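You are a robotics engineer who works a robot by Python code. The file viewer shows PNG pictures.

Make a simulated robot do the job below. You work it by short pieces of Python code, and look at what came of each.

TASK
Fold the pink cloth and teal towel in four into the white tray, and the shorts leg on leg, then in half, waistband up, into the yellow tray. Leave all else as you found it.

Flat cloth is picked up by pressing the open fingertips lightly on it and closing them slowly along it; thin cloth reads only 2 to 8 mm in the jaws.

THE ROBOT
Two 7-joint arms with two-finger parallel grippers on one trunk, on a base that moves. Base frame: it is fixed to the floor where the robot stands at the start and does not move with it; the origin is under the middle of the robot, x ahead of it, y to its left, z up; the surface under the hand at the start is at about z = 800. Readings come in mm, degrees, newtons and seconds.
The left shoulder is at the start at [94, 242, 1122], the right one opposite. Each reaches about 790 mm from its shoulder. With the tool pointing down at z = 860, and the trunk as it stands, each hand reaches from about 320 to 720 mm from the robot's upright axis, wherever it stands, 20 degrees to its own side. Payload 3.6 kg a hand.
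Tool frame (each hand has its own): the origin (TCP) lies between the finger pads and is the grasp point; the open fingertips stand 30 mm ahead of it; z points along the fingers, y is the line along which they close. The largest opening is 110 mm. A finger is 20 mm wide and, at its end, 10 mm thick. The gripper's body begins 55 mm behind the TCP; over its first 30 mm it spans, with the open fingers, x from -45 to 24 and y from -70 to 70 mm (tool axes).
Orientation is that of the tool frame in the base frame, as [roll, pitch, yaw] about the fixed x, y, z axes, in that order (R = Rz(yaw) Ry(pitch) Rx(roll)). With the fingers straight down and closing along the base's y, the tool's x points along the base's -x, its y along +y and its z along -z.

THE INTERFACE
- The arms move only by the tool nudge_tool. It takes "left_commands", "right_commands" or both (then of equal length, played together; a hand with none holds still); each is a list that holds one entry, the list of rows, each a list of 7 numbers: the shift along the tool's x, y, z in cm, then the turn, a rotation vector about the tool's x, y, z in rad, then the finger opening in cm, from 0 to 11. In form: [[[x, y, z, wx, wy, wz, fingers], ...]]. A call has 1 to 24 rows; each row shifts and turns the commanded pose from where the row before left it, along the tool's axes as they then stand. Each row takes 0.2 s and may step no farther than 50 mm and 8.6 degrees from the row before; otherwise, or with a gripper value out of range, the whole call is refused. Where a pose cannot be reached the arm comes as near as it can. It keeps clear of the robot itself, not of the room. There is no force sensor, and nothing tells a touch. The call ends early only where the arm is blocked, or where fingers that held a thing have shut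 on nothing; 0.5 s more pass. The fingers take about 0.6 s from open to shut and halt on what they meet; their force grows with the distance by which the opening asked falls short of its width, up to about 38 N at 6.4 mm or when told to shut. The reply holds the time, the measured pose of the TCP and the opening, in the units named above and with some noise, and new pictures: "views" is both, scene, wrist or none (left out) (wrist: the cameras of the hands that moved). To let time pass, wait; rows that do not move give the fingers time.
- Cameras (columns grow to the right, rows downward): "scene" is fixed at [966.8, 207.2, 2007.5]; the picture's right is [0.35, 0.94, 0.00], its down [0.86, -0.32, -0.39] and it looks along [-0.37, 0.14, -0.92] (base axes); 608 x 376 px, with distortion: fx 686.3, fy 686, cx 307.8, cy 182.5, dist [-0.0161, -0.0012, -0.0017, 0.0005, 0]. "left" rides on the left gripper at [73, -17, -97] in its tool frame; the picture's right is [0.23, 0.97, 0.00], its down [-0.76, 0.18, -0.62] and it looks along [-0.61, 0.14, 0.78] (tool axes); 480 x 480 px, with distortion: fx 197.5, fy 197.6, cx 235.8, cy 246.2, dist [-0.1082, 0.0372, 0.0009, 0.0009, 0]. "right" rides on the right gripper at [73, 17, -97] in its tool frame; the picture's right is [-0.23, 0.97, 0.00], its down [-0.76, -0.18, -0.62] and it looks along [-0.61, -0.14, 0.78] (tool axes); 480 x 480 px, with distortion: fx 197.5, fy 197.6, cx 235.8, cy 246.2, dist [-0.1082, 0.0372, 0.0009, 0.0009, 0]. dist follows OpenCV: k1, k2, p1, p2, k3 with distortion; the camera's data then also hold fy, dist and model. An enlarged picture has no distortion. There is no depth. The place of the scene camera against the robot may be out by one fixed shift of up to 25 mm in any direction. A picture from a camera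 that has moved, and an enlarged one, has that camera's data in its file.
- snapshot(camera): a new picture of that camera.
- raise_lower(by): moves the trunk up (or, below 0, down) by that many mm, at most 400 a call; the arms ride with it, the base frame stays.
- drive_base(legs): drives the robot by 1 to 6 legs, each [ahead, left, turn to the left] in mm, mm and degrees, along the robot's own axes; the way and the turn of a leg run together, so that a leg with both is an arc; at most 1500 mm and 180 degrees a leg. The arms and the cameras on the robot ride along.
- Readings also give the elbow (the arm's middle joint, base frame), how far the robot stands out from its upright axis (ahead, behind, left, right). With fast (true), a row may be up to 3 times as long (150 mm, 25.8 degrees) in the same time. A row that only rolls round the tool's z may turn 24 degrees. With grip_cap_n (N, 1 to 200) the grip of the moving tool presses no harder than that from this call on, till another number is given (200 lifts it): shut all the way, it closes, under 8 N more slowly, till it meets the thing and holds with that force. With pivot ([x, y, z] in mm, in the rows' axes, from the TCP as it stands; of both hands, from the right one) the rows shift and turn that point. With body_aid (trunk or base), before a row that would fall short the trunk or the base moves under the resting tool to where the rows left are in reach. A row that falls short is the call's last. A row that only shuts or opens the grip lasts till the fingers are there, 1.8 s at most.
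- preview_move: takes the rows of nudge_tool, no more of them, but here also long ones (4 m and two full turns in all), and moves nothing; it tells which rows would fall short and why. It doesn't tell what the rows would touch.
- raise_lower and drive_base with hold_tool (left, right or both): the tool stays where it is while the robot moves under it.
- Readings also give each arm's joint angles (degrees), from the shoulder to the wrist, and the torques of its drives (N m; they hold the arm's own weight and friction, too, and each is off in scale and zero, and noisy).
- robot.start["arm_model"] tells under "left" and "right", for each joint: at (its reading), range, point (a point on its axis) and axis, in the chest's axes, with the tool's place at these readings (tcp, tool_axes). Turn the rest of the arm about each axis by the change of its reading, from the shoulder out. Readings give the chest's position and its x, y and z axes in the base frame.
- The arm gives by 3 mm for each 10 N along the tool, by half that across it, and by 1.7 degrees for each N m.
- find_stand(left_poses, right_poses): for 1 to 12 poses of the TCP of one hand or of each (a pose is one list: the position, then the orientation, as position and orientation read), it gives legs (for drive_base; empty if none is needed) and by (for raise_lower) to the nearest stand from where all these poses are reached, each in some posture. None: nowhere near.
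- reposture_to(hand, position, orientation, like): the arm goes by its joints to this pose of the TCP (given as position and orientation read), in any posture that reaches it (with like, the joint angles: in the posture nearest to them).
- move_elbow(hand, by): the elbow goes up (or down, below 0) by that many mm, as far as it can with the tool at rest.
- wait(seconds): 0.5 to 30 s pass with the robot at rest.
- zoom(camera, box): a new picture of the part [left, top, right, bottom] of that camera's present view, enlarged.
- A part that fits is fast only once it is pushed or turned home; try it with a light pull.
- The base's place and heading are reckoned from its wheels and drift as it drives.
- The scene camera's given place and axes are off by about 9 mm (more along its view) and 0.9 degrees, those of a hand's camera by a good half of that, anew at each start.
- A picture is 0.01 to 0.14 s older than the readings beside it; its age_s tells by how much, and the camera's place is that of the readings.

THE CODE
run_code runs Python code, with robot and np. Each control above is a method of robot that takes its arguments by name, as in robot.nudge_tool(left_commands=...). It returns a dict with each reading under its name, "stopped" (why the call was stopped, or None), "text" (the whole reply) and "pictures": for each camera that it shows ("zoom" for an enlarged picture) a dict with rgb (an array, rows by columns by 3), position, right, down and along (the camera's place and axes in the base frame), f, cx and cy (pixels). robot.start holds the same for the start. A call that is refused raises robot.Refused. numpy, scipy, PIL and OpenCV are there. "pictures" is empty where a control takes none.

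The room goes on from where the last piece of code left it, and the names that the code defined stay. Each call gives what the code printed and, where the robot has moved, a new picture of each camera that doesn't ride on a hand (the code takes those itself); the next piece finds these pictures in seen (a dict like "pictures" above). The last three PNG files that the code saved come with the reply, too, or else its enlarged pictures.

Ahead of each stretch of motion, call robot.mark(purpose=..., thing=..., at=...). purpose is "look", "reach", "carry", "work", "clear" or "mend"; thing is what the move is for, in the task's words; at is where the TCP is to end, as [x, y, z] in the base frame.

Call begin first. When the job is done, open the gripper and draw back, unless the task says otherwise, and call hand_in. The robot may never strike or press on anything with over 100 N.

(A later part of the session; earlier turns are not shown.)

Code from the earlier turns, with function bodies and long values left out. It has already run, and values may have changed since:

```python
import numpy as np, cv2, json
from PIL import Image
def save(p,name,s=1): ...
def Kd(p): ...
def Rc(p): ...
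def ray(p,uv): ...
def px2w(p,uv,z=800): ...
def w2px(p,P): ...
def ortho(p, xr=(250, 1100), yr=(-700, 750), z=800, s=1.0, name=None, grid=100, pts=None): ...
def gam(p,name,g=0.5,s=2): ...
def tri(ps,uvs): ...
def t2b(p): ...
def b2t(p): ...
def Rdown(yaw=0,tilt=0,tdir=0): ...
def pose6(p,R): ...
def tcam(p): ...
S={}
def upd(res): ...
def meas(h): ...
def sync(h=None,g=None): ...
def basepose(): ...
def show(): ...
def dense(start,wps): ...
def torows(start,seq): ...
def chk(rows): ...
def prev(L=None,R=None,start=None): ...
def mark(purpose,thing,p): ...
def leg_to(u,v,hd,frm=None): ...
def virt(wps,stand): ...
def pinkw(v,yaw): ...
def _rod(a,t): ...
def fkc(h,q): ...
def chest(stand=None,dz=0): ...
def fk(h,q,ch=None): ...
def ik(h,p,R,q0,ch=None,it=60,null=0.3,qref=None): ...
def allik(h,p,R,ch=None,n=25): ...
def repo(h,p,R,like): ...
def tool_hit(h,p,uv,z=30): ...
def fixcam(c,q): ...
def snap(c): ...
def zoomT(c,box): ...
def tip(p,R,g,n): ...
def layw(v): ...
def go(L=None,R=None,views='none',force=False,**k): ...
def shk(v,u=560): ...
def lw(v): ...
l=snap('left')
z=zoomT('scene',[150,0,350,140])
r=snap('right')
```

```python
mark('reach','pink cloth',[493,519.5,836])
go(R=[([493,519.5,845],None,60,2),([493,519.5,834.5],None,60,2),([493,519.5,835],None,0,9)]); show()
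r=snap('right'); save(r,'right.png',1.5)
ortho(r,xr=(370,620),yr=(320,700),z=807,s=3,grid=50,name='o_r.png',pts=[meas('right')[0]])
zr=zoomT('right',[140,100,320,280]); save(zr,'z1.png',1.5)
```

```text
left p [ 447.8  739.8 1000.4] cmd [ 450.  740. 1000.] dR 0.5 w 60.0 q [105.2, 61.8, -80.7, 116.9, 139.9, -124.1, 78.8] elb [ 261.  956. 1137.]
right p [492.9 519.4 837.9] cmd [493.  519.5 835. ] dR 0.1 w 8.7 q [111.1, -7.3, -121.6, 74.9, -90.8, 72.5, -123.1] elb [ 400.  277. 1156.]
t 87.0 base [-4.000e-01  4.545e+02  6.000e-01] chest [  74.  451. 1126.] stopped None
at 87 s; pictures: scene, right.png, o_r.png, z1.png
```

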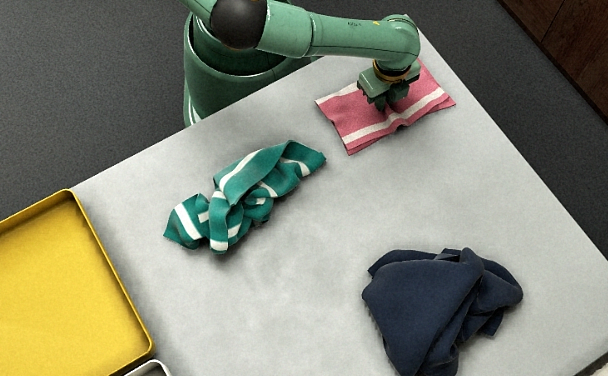

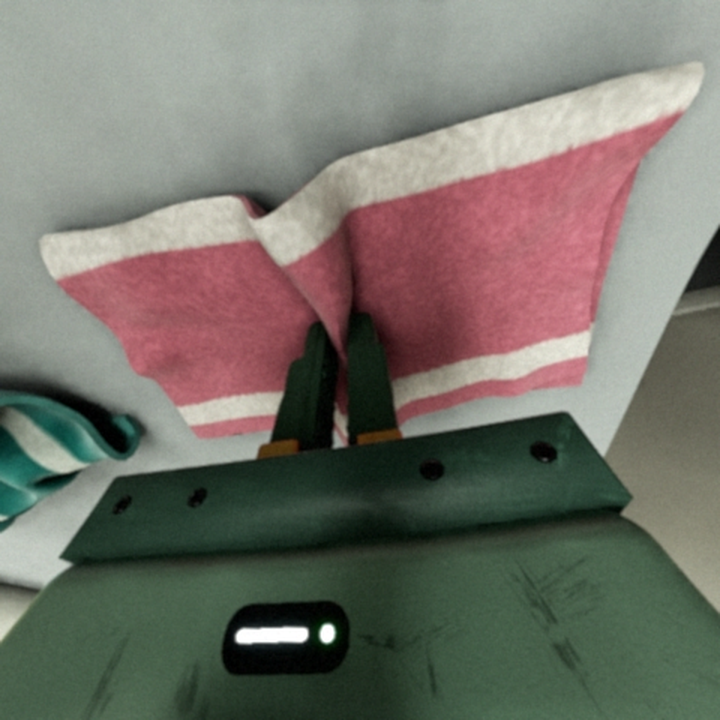

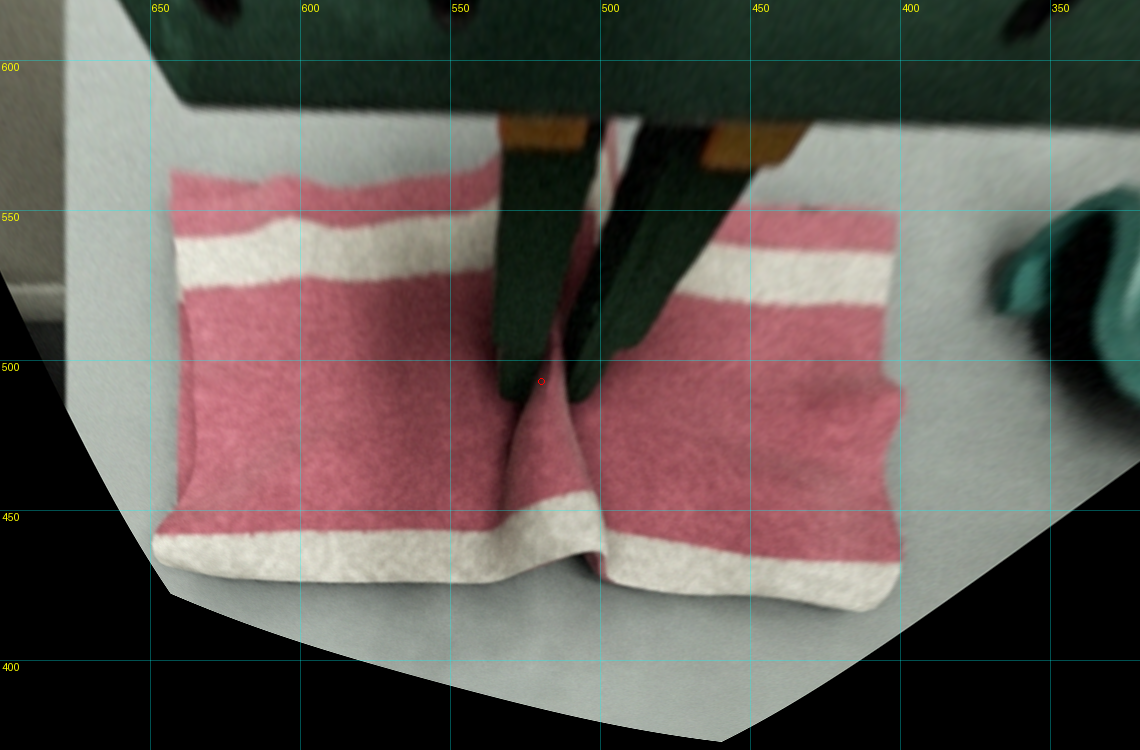

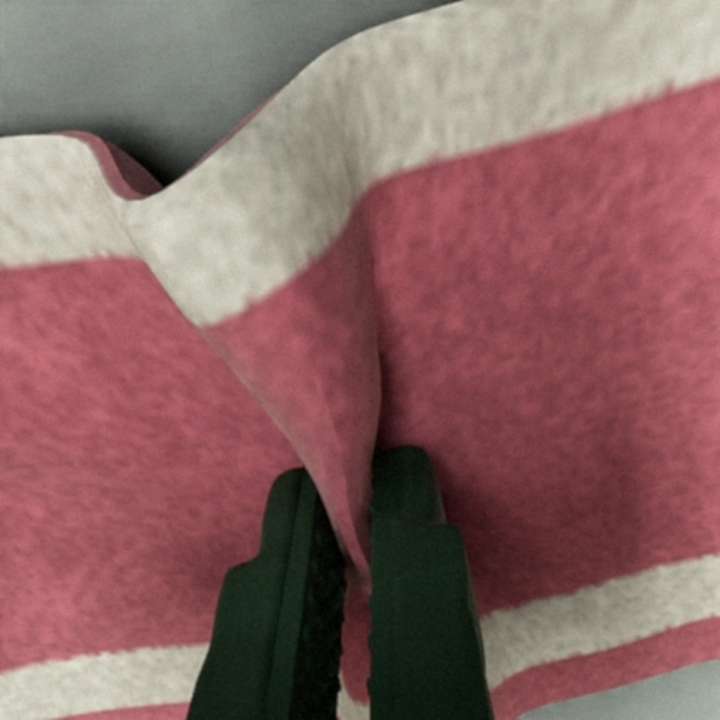

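```python
mark('work','pink cloth',[530,420,1030])
go(R=[([493,519,900],None,0,3),([500,510,975],None,0,3),([530,420,1030],Rdown(-15),0,5)]); show()
r=snap('right'); save(r,'right.png',1.5)
z=zoomT('scene',[280,40,460,190]); save(z,'z3.png',2)
```

```text
left p [ 448.3  740.  1000.1] cmd [ 450.  740. 1000.] dR 0.5 w 60.0 q [105.2, 61.8, -80.7, 116.9, 139.9, -124.1, 78.8] elb [ 261.  956. 1137.]
right p [ 529.   419.5 1031.1] cmd [ 530.  420. 1030.] dR 0.1 w 8.0 q [132.9, 10.3, -116.3, 82.2, -83.6, 91.7, -130.9] elb [ 370.  182. 1271.]
t 89.7 base [-4.000e-01  4.545e+02  6.000e-01] chest [  75.  451. 1126.] stopped None
at 90 s; pictures: scene, right.png, z3.png
```

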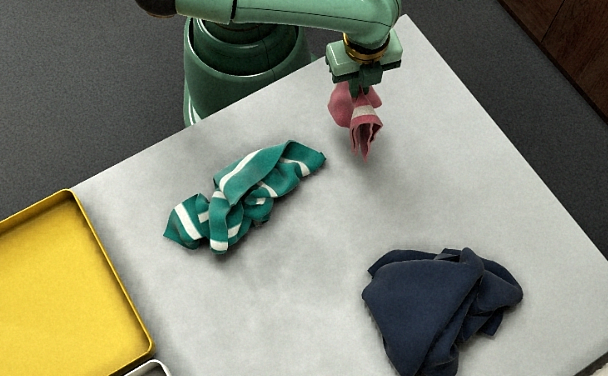

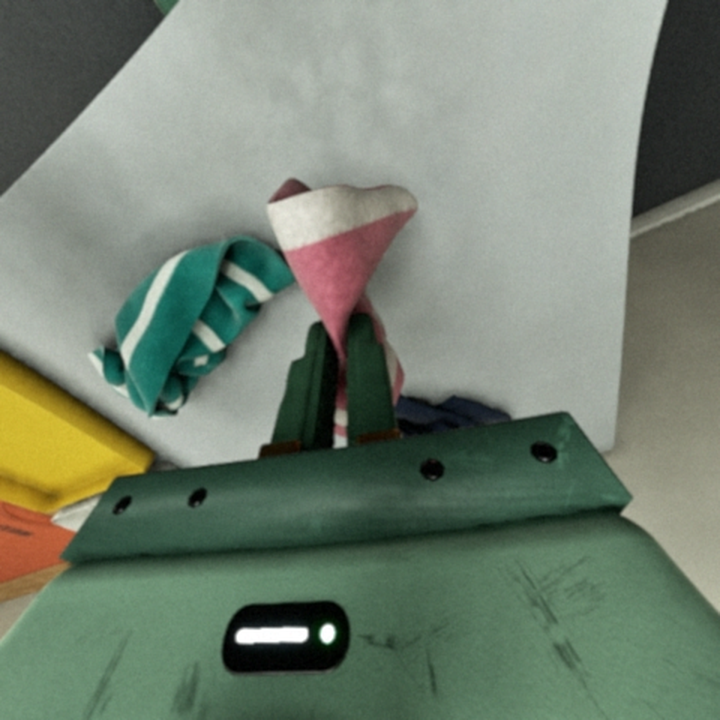

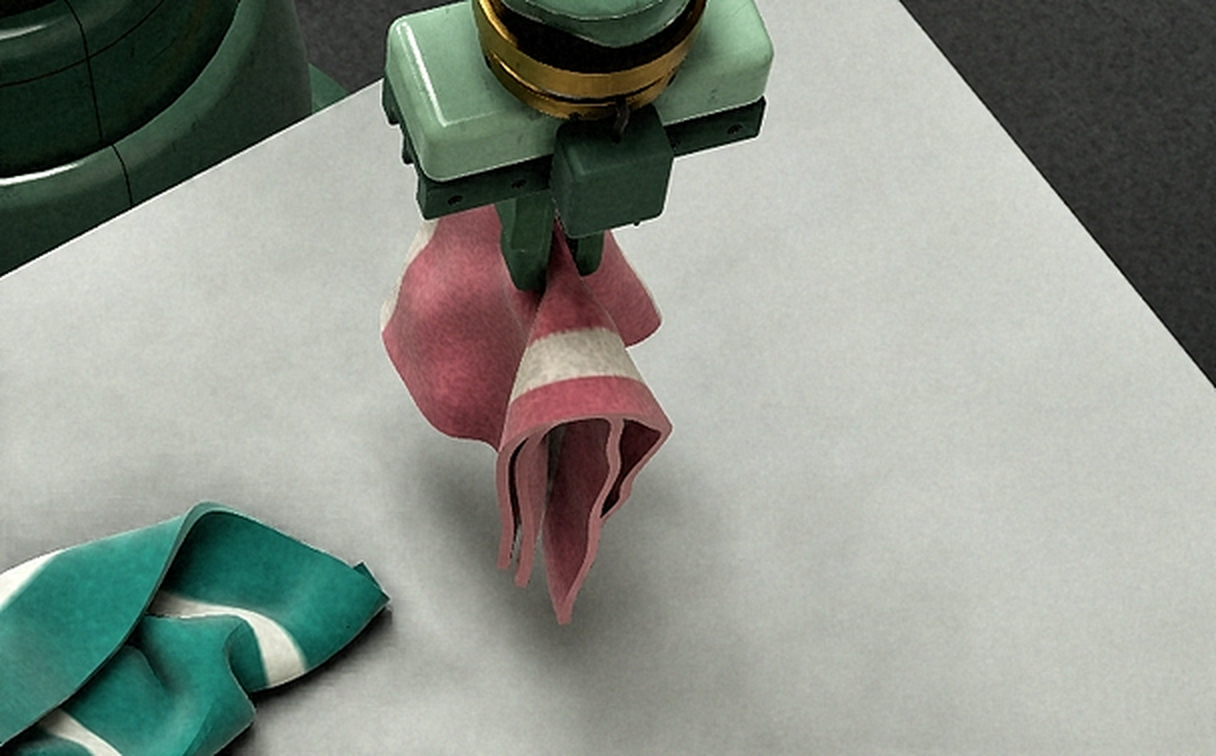

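```python
def drive(u,v,hd,**k):
    b0=basepose(); res=upd(robot.drive_base(legs=[leg_to(u,v,hd)],**k))
    if res['stopped']: print(res['text'])
    sync(); return res
mark('carry','pink cloth',[665,60,1030])
drive(150,-90,18); show()
r=snap('right'); save(r,'right.png',2); l=snap('left'); save(l,'left.png',2)
ortho(r,xr=(300,1200),yr=(-600,300),z=845,s=1,grid=50,name='o_r.png')
```

```text
left p [ 489.4  328.  1000. ] cmd [ 489.4  328.  1000. ] dR 0.0 w 60.0 q [105.2, 61.6, -80.8, 116.8, 139.9, -124.2, 78.9] elb [ 248.  481. 1137.]
right p [ 659.7   46.  1031. ] cmd [ 659.7   46.  1031. ] dR 0.0 w 8.4 q [132.8, 10.3, -116.3, 82.2, -83.6, 91.7, -131.0] elb [ 577. -228. 1271.]
t 93.8 base [142.5 -81.   17.5] chest [ 216.  -57. 1126.] stopped None
at 95 s; pictures: scene, right.png, left.png, o_r.png
```

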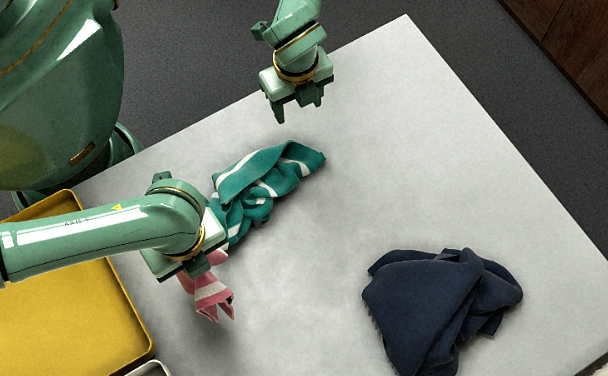

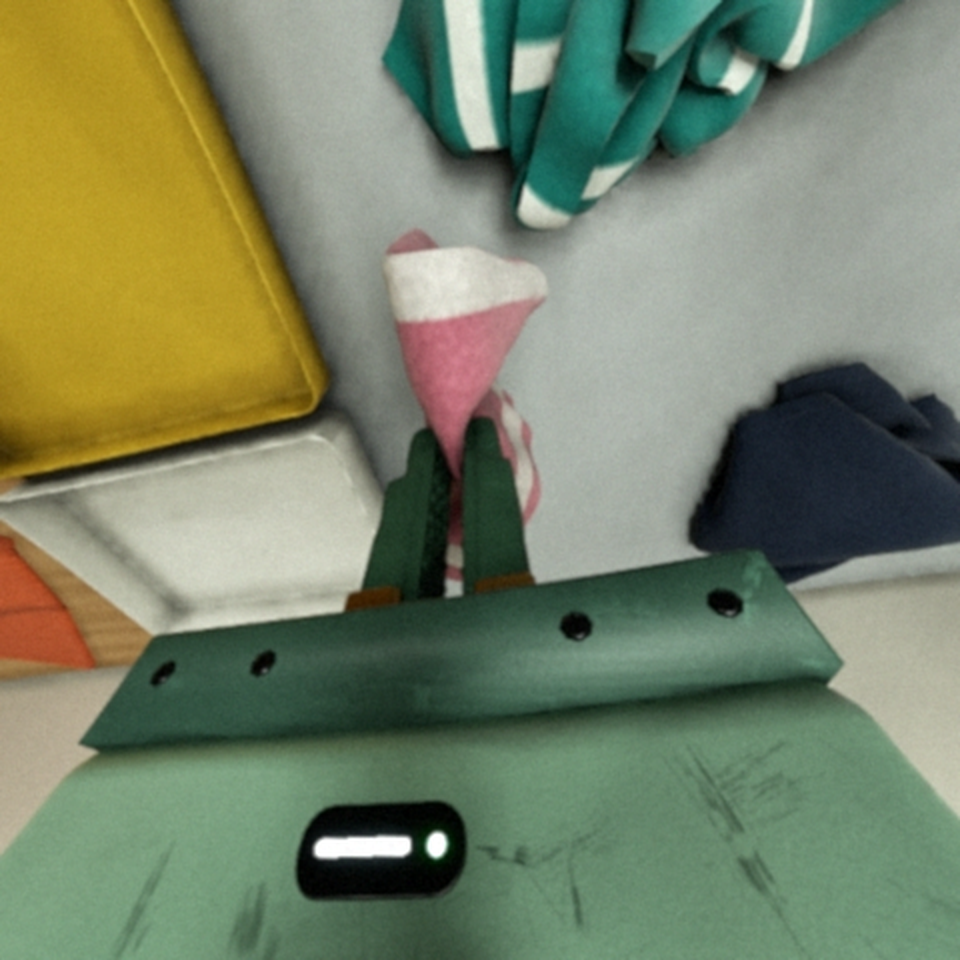

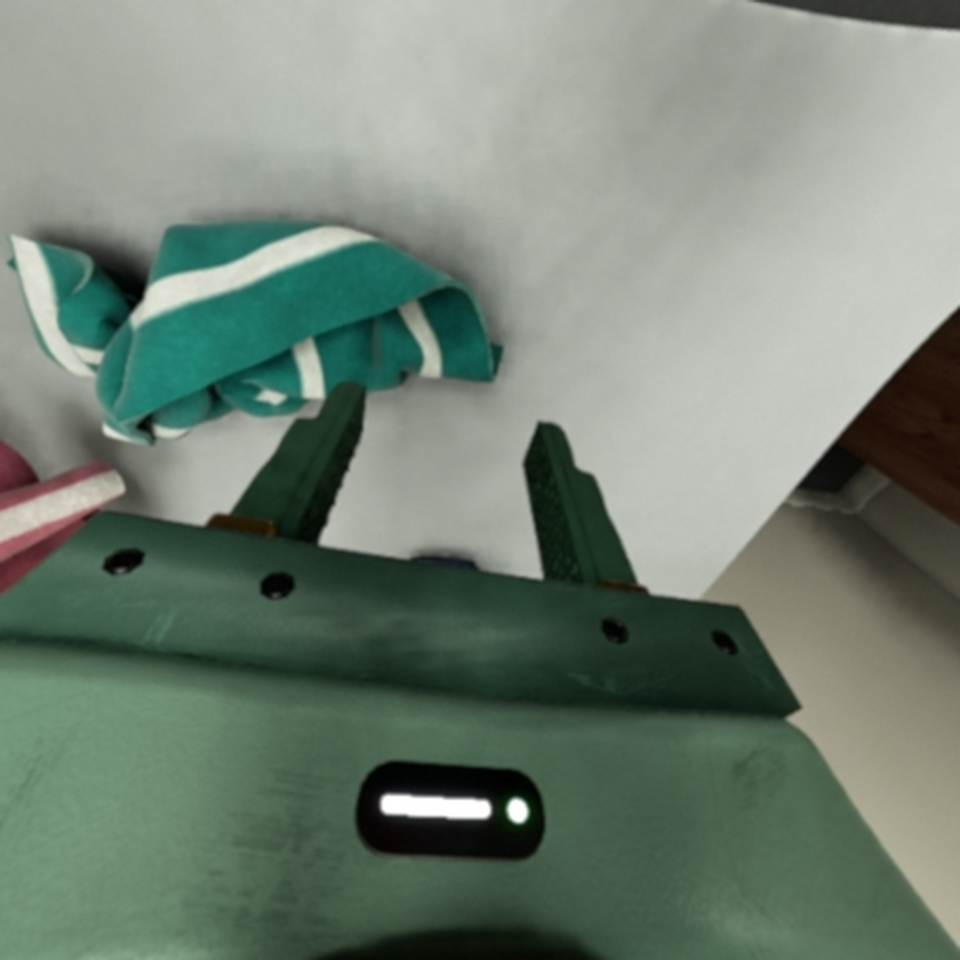

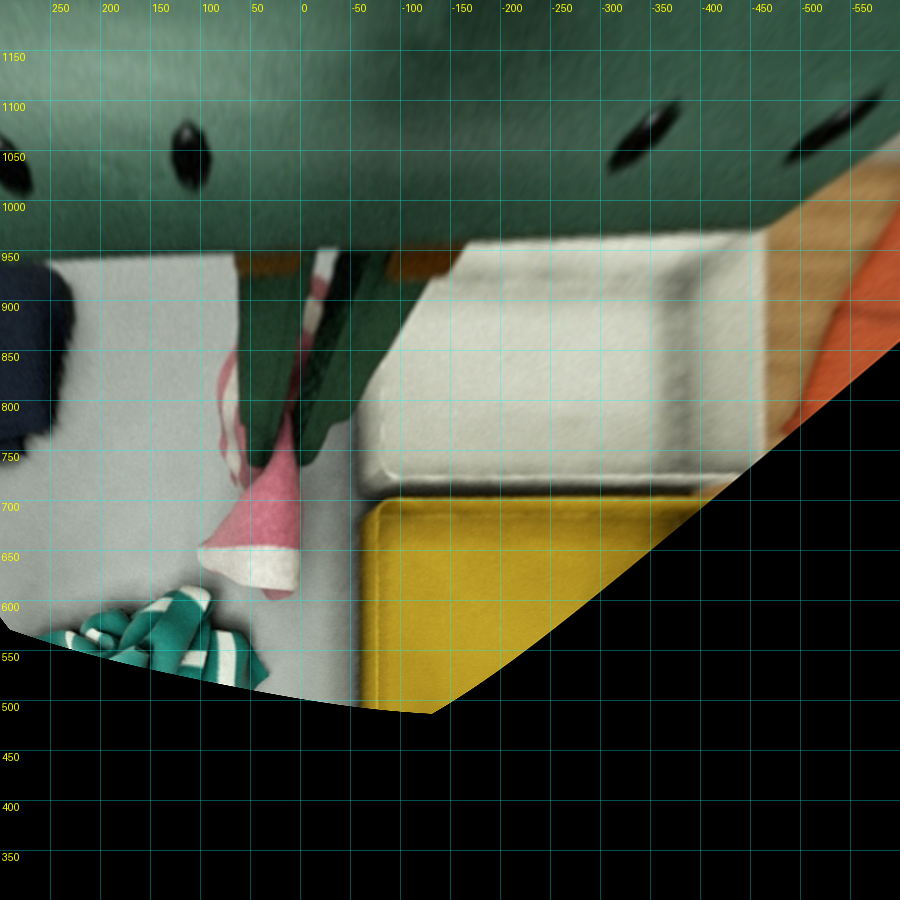

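```python
z=zoomT('scene',[140,220,280,345]); save(z,'z3.png',2)
zr=zoomT('right',[150,90,330,300]); save(zr,'z1.png',1.6)
zr2=zoomT('right',[0,170,220,340]); save(zr2,'z2.png',2)
print(px2w(r,np.array([[322,418],[3,497],[150,632]])/2,845).round(), px2w(r,np.array([[75,490],[175,605]])/2,803).round())
```

```text
[[ 709.  -80.  845.]
 [ 723. -433.  845.]
 [ 963. -462.  845.]] [[ 750. -418.  803.]
 [ 961. -448.  803.]]
at 96 s; pictures: z3.png, z1.png, z2.png
```

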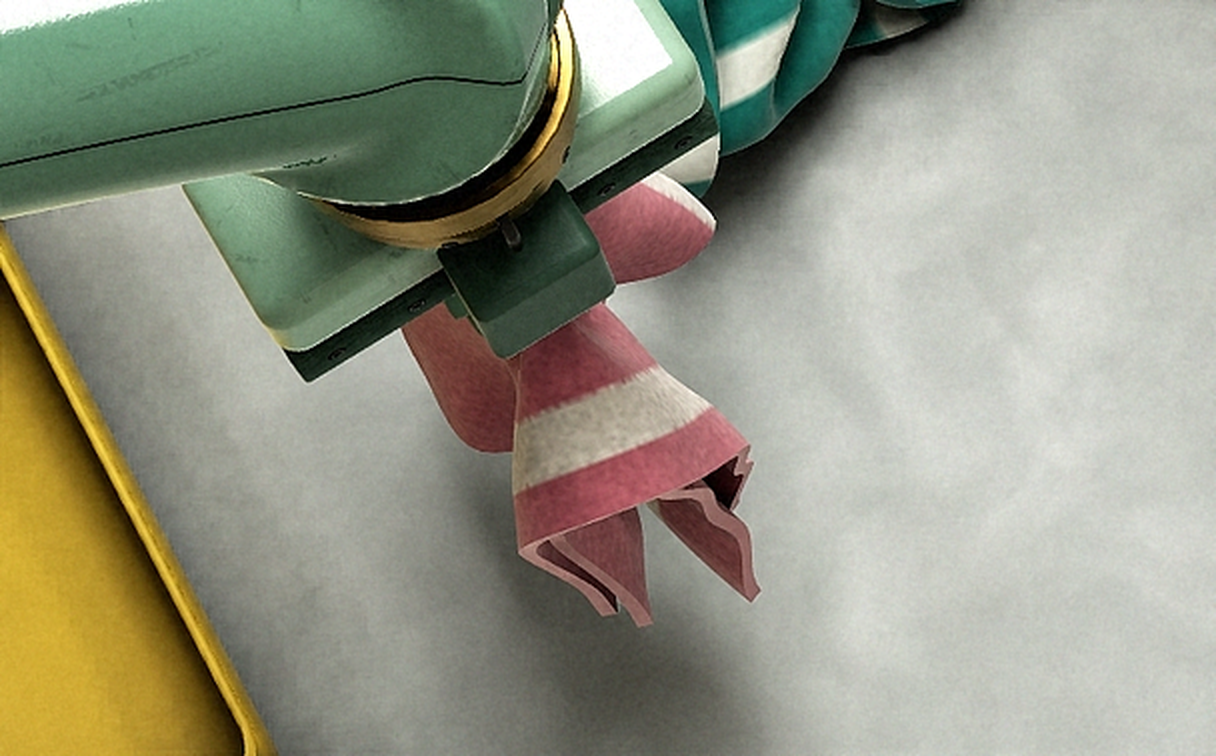

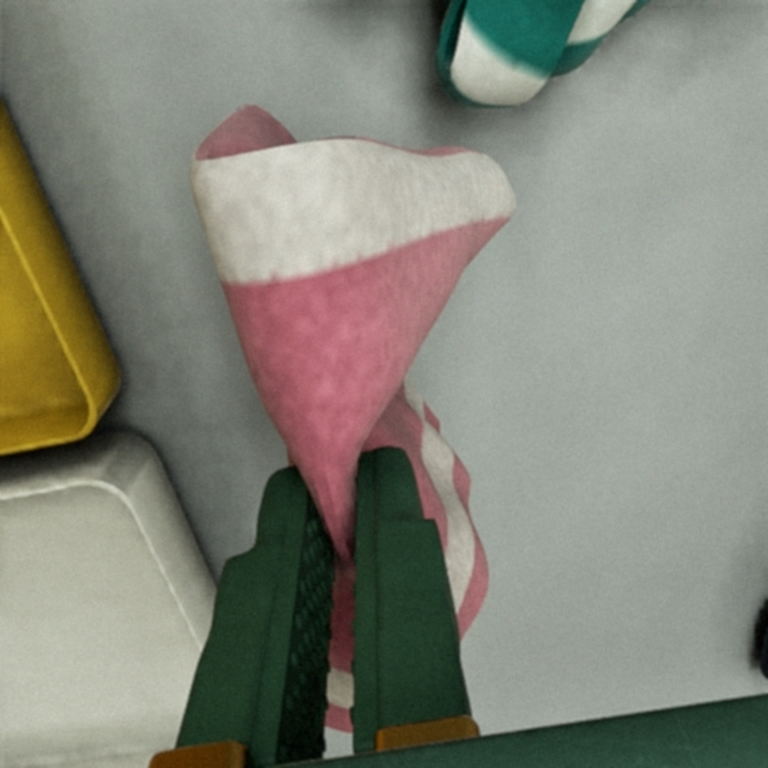

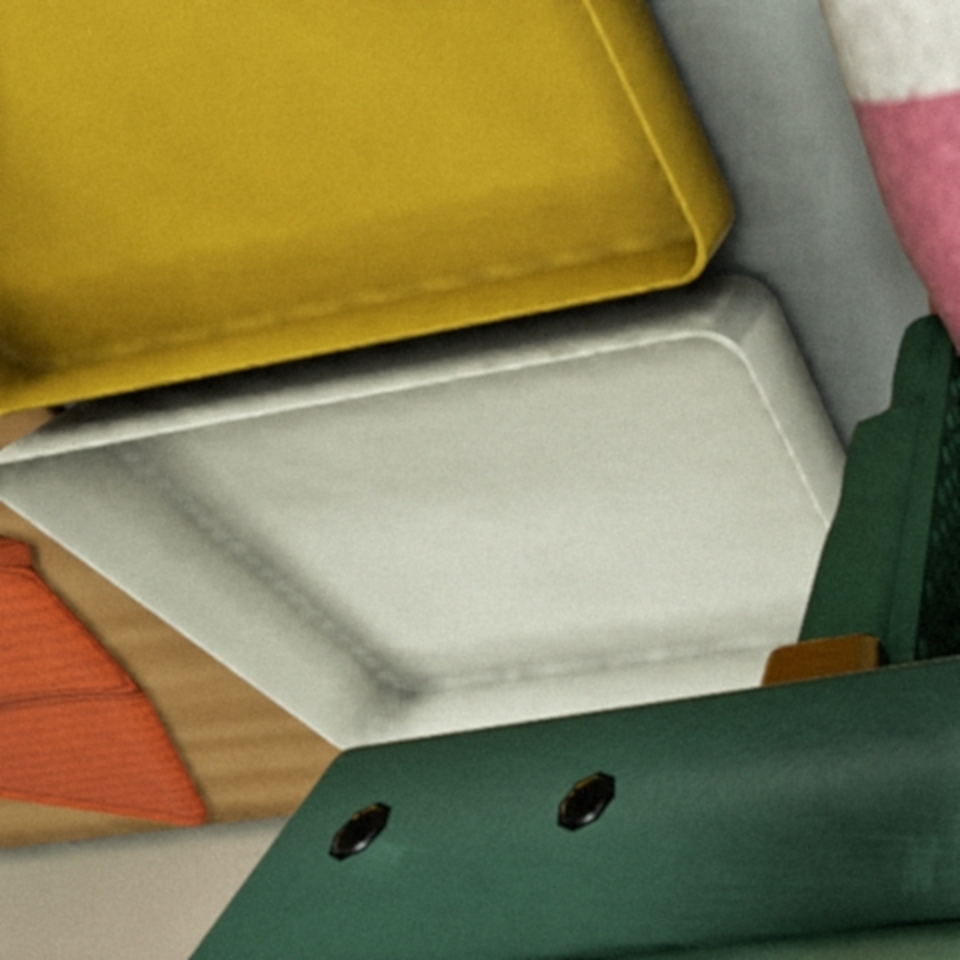

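```python
mark('carry','pink cloth',[830,-190,1030])
go(R=[([760,-60,1045],Rdown(0),0,4),([830,-190,1030],Rdown(0),0,5)]); show()
r=snap('right'); save(r,'right.png',2)
ortho(r,xr=(600,1100),yr=(-550,0),z=845,s=2,grid=50,name='o_r.png')
ortho(r,xr=(600,1100),yr=(-550,0),z=803,s=2,grid=50,name='o_r2.png')
```

```text
left p [489.4 328.7 999.9] cmd [ 489.4  328.  1000. ] dR 0.0 w 60.0 q [105.2, 61.6, -80.8, 116.8, 139.8, -124.2, 78.9] elb [ 248.  481. 1137.]
right p [ 829.9 -189.  1029.7] cmd [ 830. -190. 1030.] dR 0.2 w 8.4 q [130.3, 33.4, -126.4, 64.3, -91.4, 100.7, -172.2] elb [ 589. -351. 1237.]
t 98.7 base [142.4 -80.8  17.5] chest [ 216.  -56. 1126.] stopped None
at 99 s; pictures: scene, right.png, o_r.png, o_r2.png
```

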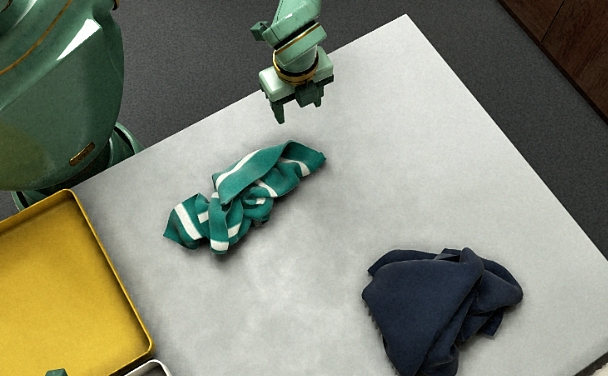

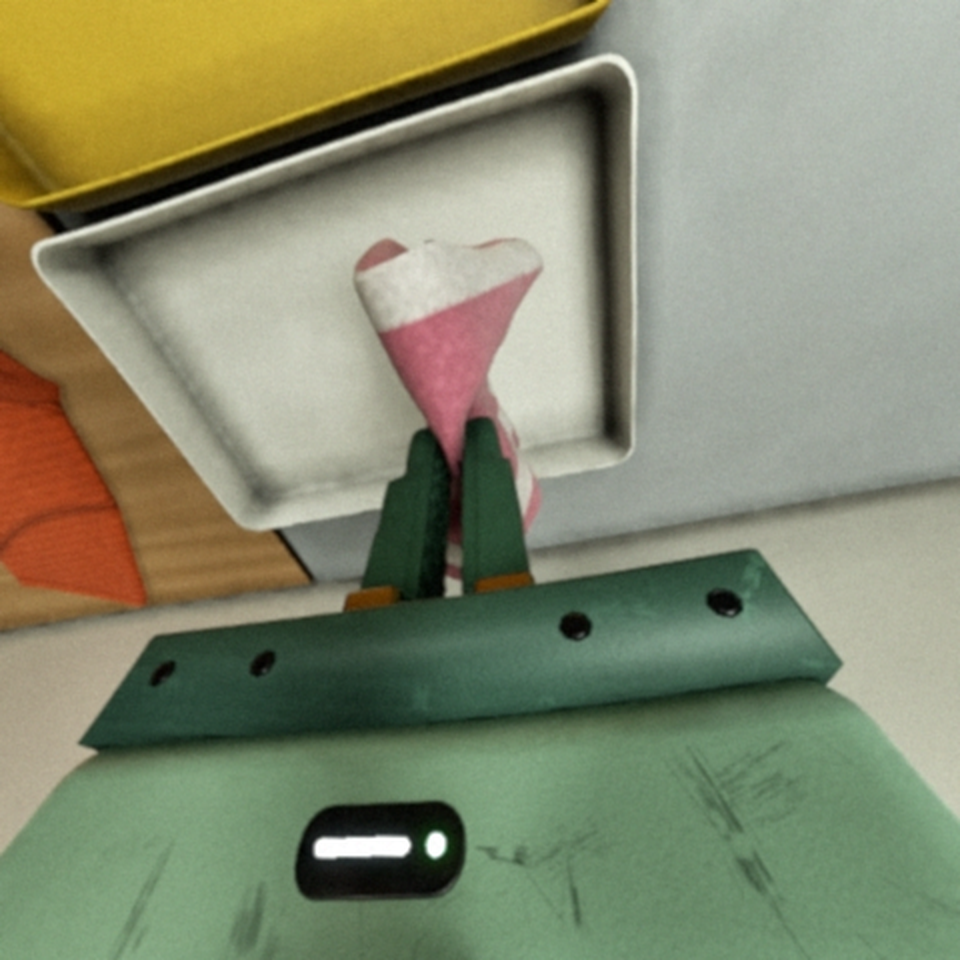

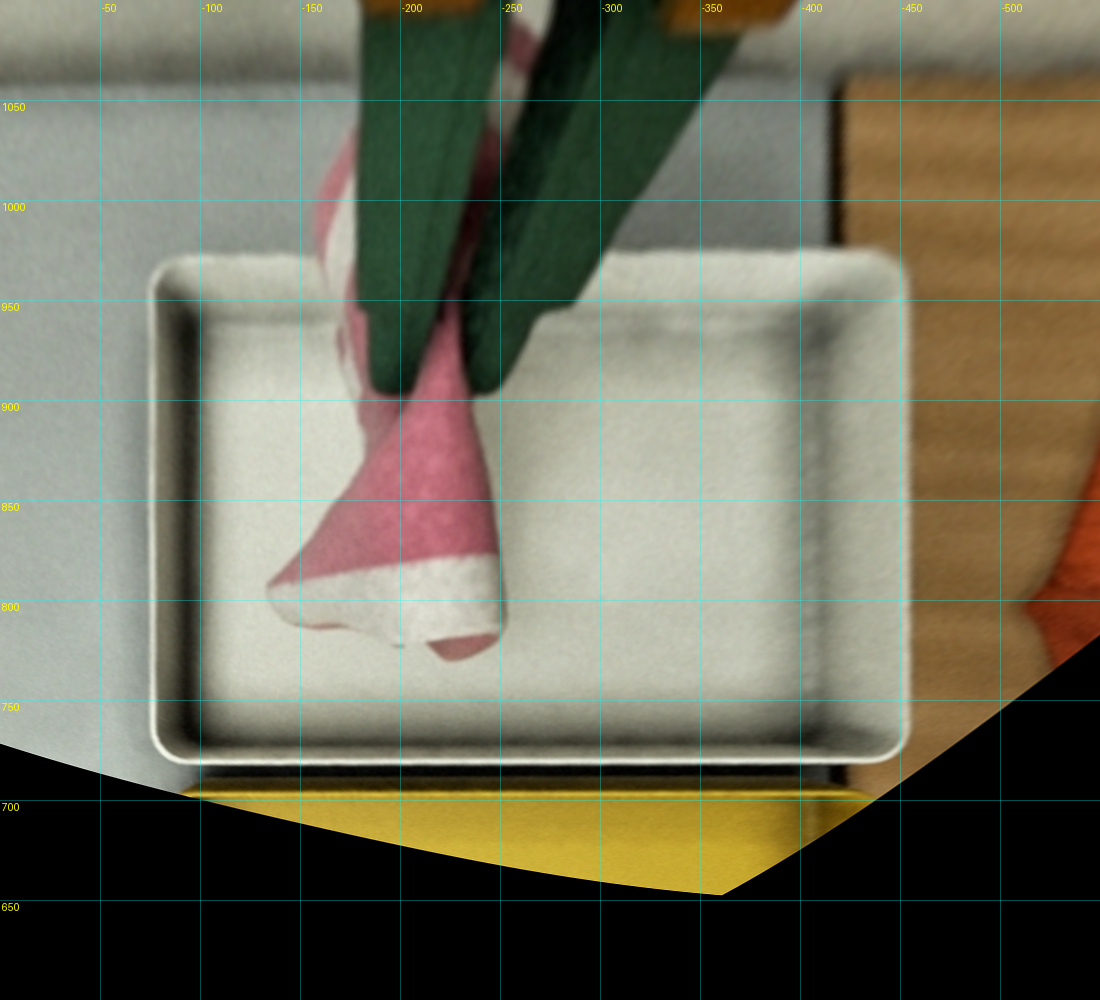

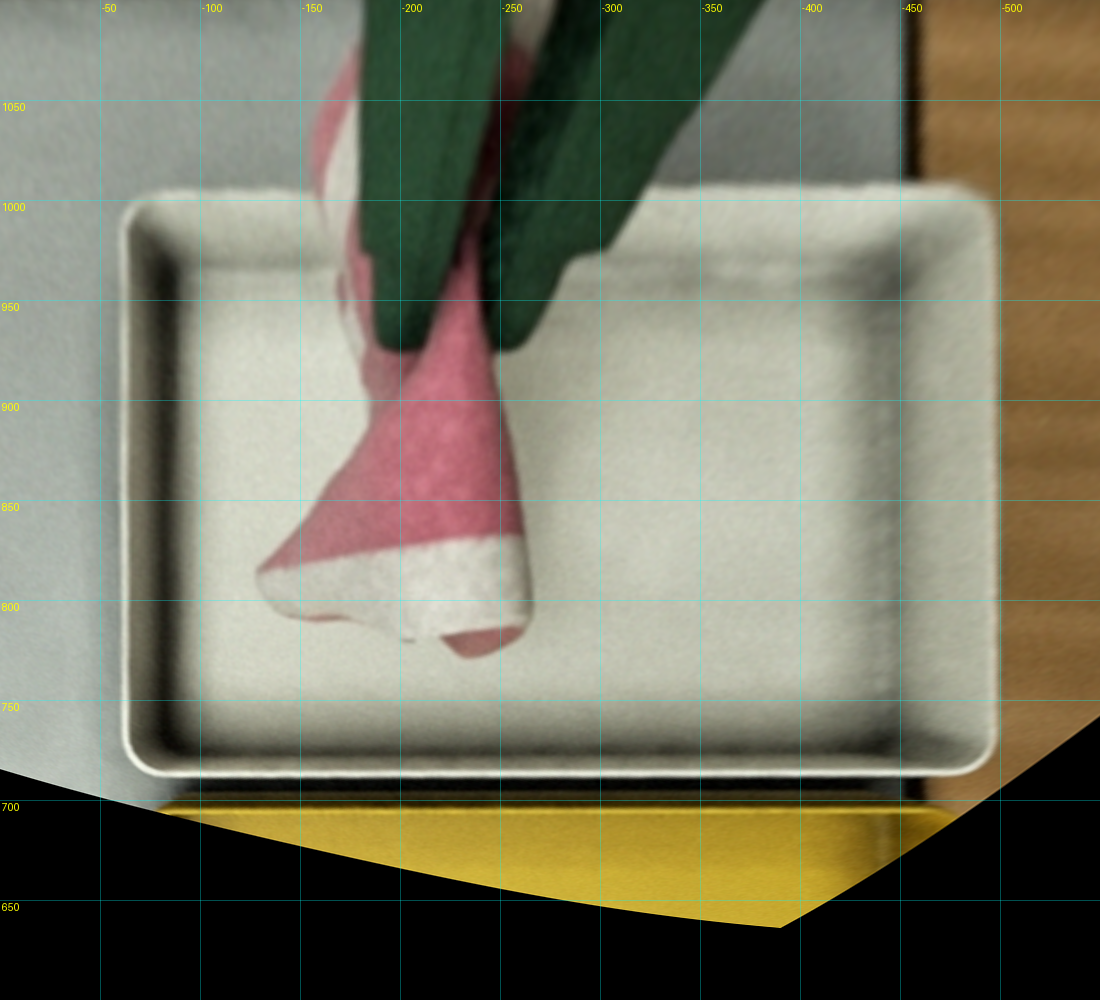

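```python
WA=[tip([832,-225,950],Rdown(-3,8,90),0,3),tip([832,-310,885],Rdown(-3,16,90),0,4),tip([832,-370,840],Rdown(-3,20,90),0,3),tip([832,-410,822],Rdown(-3,20,90),0,3)]
prev(None,WA)
WB=[tip([900,-330,1010],Rdown(-75,20,0),0,10),tip([915,-365,965],Rdown(-90,30,0),0,3),tip([850,-365,890],Rdown(-90,30,0),0,4),tip([770,-365,825],Rdown(-90,22,0),0,5)]
prev(None,WB)
```

```text
right (13, np.float64(29.3), np.float64(2.8))
right hand would fall short: row 5, 6, 7, 8, 9, 10, 11, 12, 13 (row 5: joint 7 at its end (1 is at the shoulder); short by 7.0 mm and 1.0 degrees; another posture of the arm reaches the last pose; with body_aid the robot looks for a place from which the rows are in reach)
right (22, np.float64(28.9), np.float64(7.7))
every row is in reach
at 102 s; pictures: scene
```

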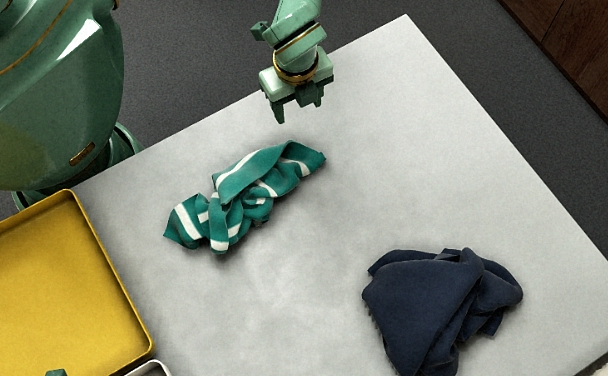

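```python
mark('carry','pink cloth',[790,-365,880])
go(R=[tip([905,-330,1010],Rdown(-75,20,0),0,10),tip([925,-365,965],Rdown(-90,28,0),0,3),tip([870,-365,900],Rdown(-90,30,0),0,4),tip([815,-365,855],Rdown(-90,30,0),0,4)]); show()
r=snap('right'); save(r,'right.png',2)
ortho(r,xr=(700,1000),yr=(-500,-150),z=810,s=3,grid=50,name='o_r.png')
```

```text
left p [ 489.3  328.5 1000. ] cmd [ 489.4  328.  1000. ] dR 0.0 w 60.0 q [105.2, 61.6, -80.8, 116.8, 139.8, -124.2, 78.9] elb [ 248.  481. 1137.]
right p [ 799.6 -364.   880.8] cmd [ 800. -365.  881.] dR 0.1 w 7.6 q [117.0, 76.7, -121.8, 104.5, -133.6, 62.2, -50.1] elb [ 488. -536. 1133.]
t 106.4 base [142.4 -80.8  17.5] chest [ 216.  -56. 1126.] stopped None
at 106 s; pictures: scene, right.png, o_r.png
```

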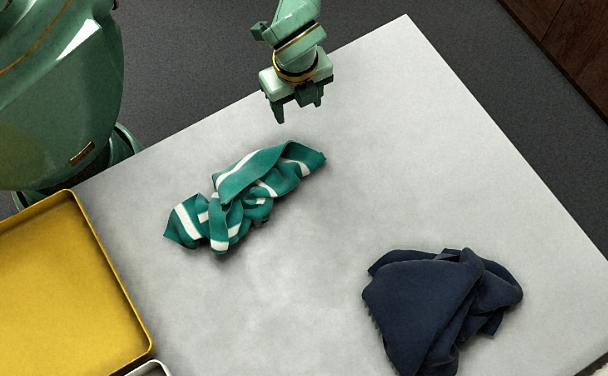

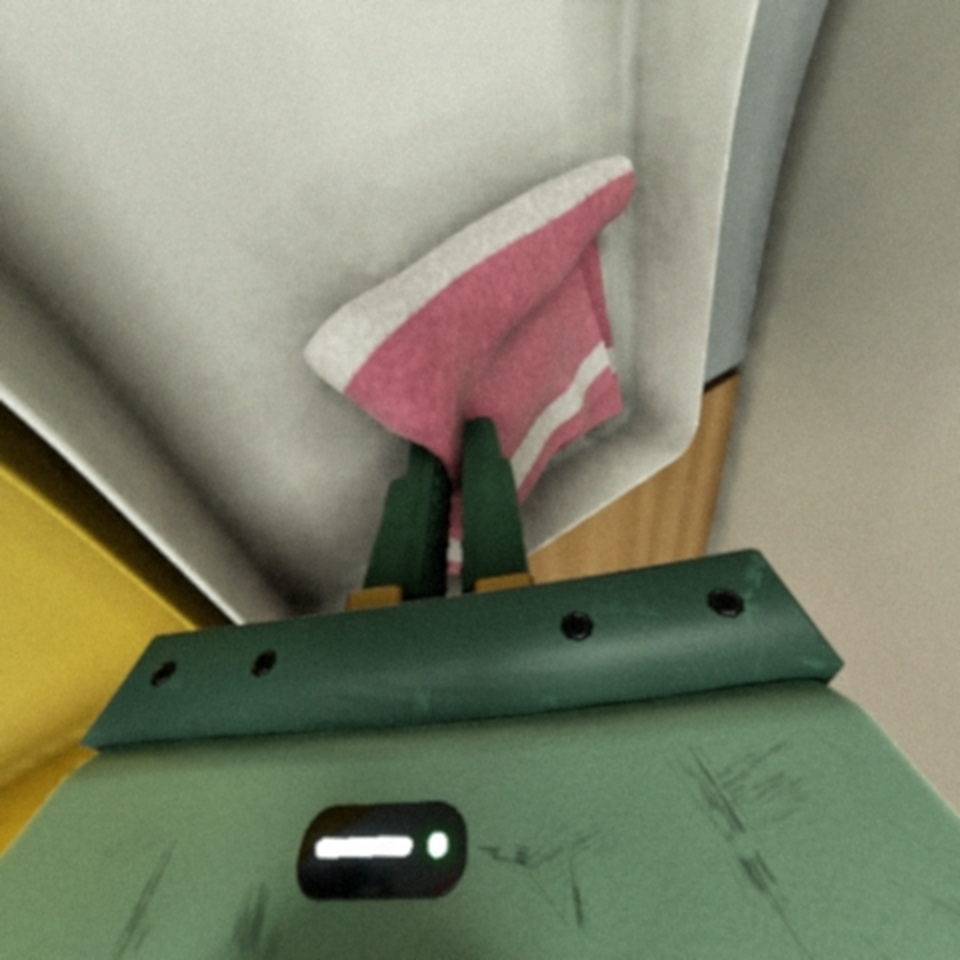

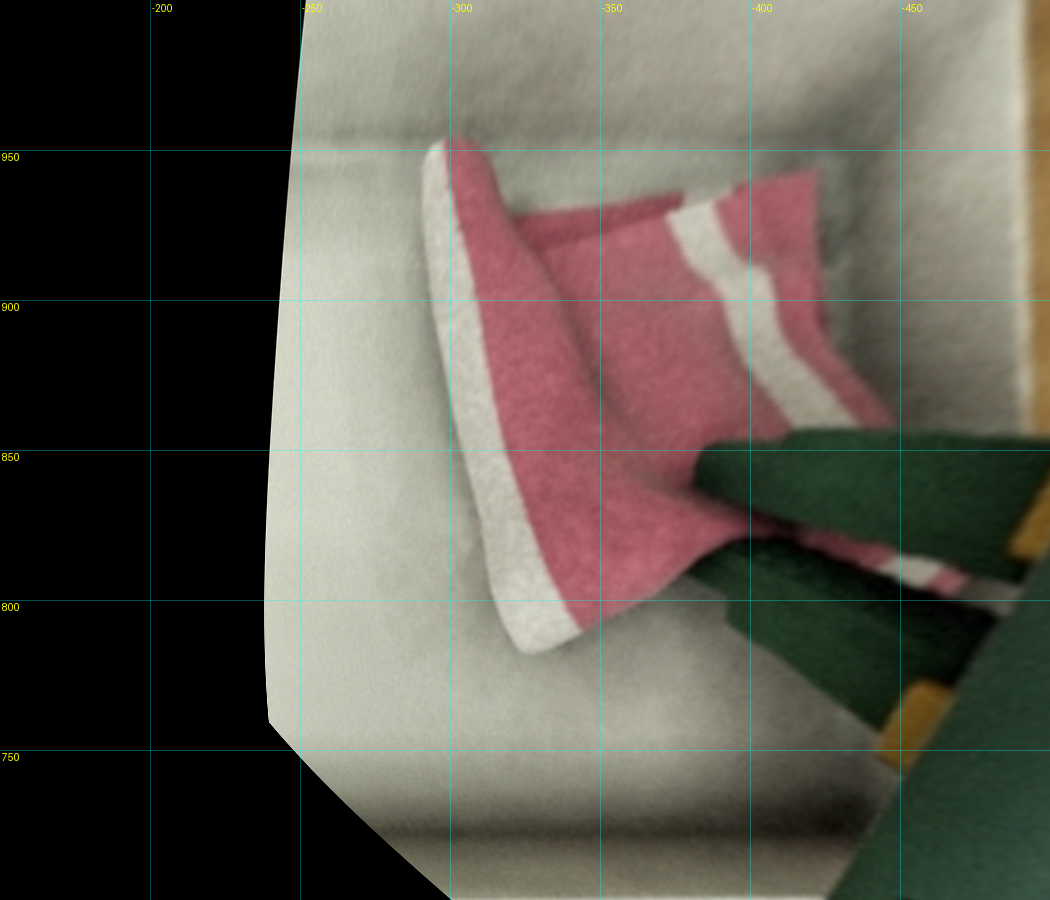

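```python
mark('carry','pink cloth',[765,-362,853])
go(R=[tip([776,-362,826],Rdown(-90,24,0),0,5)]); show()
r=snap('right'); save(r,'right.png',2)
ortho(r,xr=(700,1000),yr=(-500,-150),z=812,s=3,grid=50,name='o_r.png')
```

```text
left p [ 489.3  328.5 1000. ] cmd [ 489.4  328.  1000. ] dR 0.0 w 60.0 q [105.2, 61.6, -80.8, 116.8, 139.8, -124.2, 78.9] elb [ 248.  481. 1137.]
right p [ 763.8 -361.5  853.9] cmd [ 763.8 -362.   853.4] dR 0.3 w 7.6 q [115.0, 78.3, -122.7, 108.1, -132.4, 64.6, -50.8] elb [ 481. -541. 1127.]
t 107.8 base [142.4 -80.7  17.5] chest [ 216.  -56. 1126.] stopped None
at 108 s; pictures: scene, right.png, o_r.png
```

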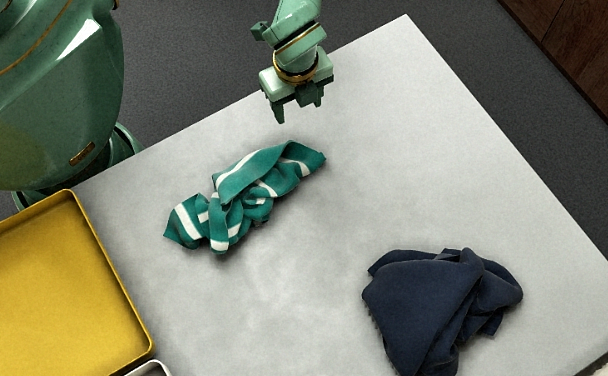

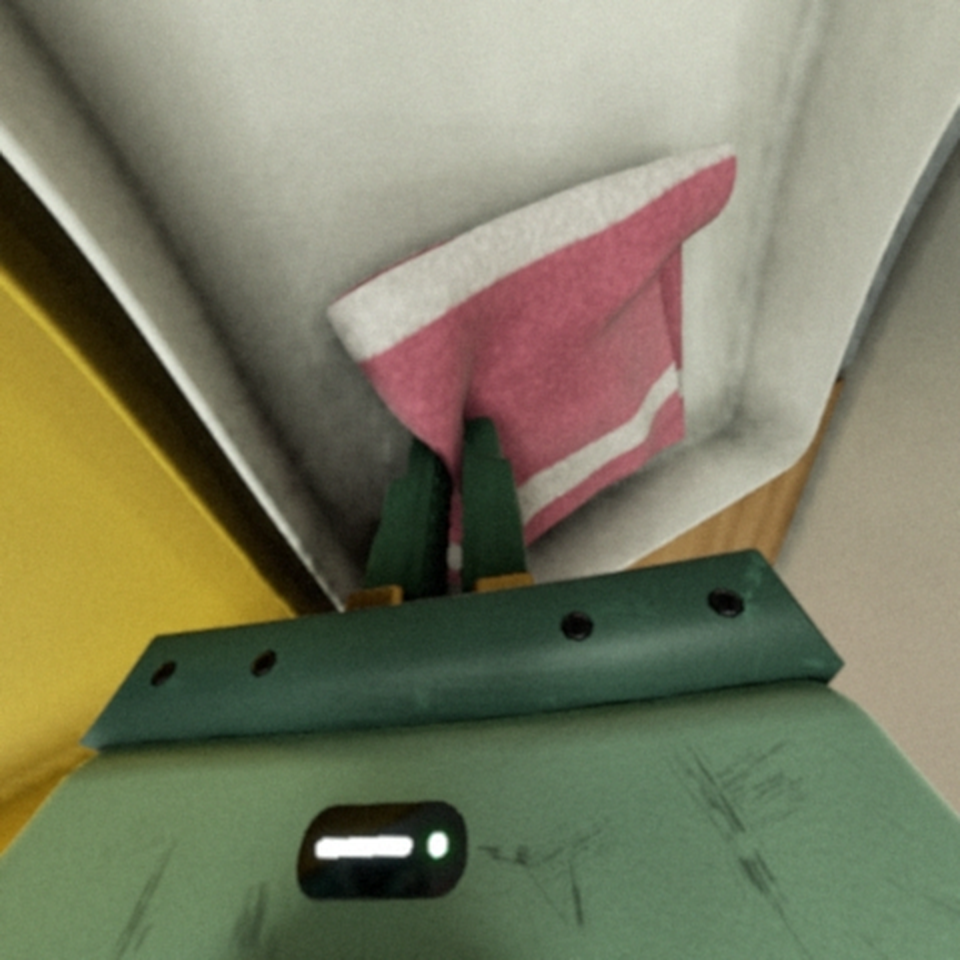

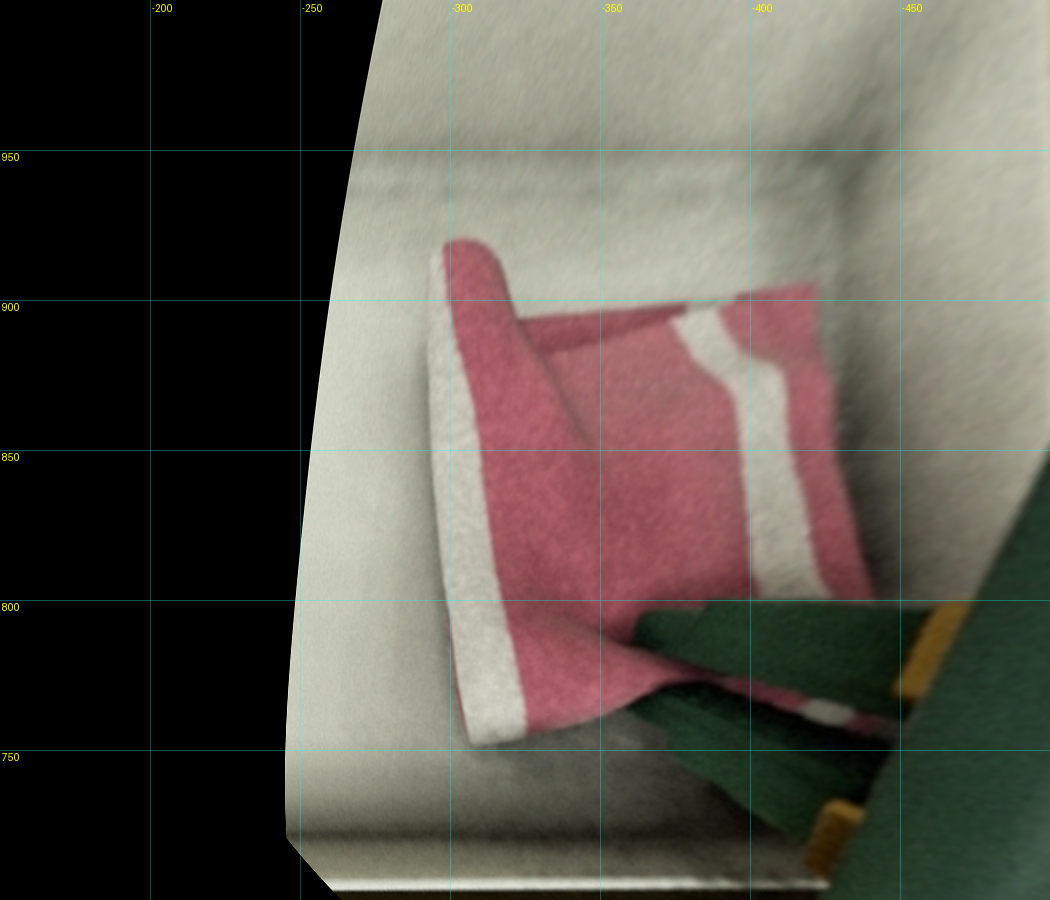

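```python
mark('clear','pink cloth',[800,-340,950])
go(R=[tip([770,-362,828],Rdown(-90,24,0),26,2),tip([755,-362,862],Rdown(-90,22,0),32,3),tip([800,-340,920],Rdown(-90,12,0),32,4)]); show()
r=snap('right'); save(r,'right.png',2)
ortho(r,xr=(700,1000),yr=(-500,-150),z=815,s=3,grid=50,name='o_r.png')
zr=zoomT('right',[140,70,380,310]); save(zr,'z1.png',2)
```

```text
left p [489.5 328.6 999.9] cmd [ 489.4  328.  1000. ] dR 0.0 w 60.0 q [105.3, 61.6, -80.8, 116.8, 139.9, -124.2, 78.9] elb [ 248.  481. 1137.]
right p [ 795.1 -340.   948.2] cmd [ 793.8 -340.   949.3] dR 0.2 w 32.7 q [125.9, 67.7, -119.1, 94.1, -115.6, 87.7, -72.7] elb [ 519. -506. 1167.]
t 110.8 base [142.4 -80.7  17.5] chest [ 216.  -56. 1126.] stopped None
at 111 s; pictures: scene, right.png, o_r.png, z1.png
```

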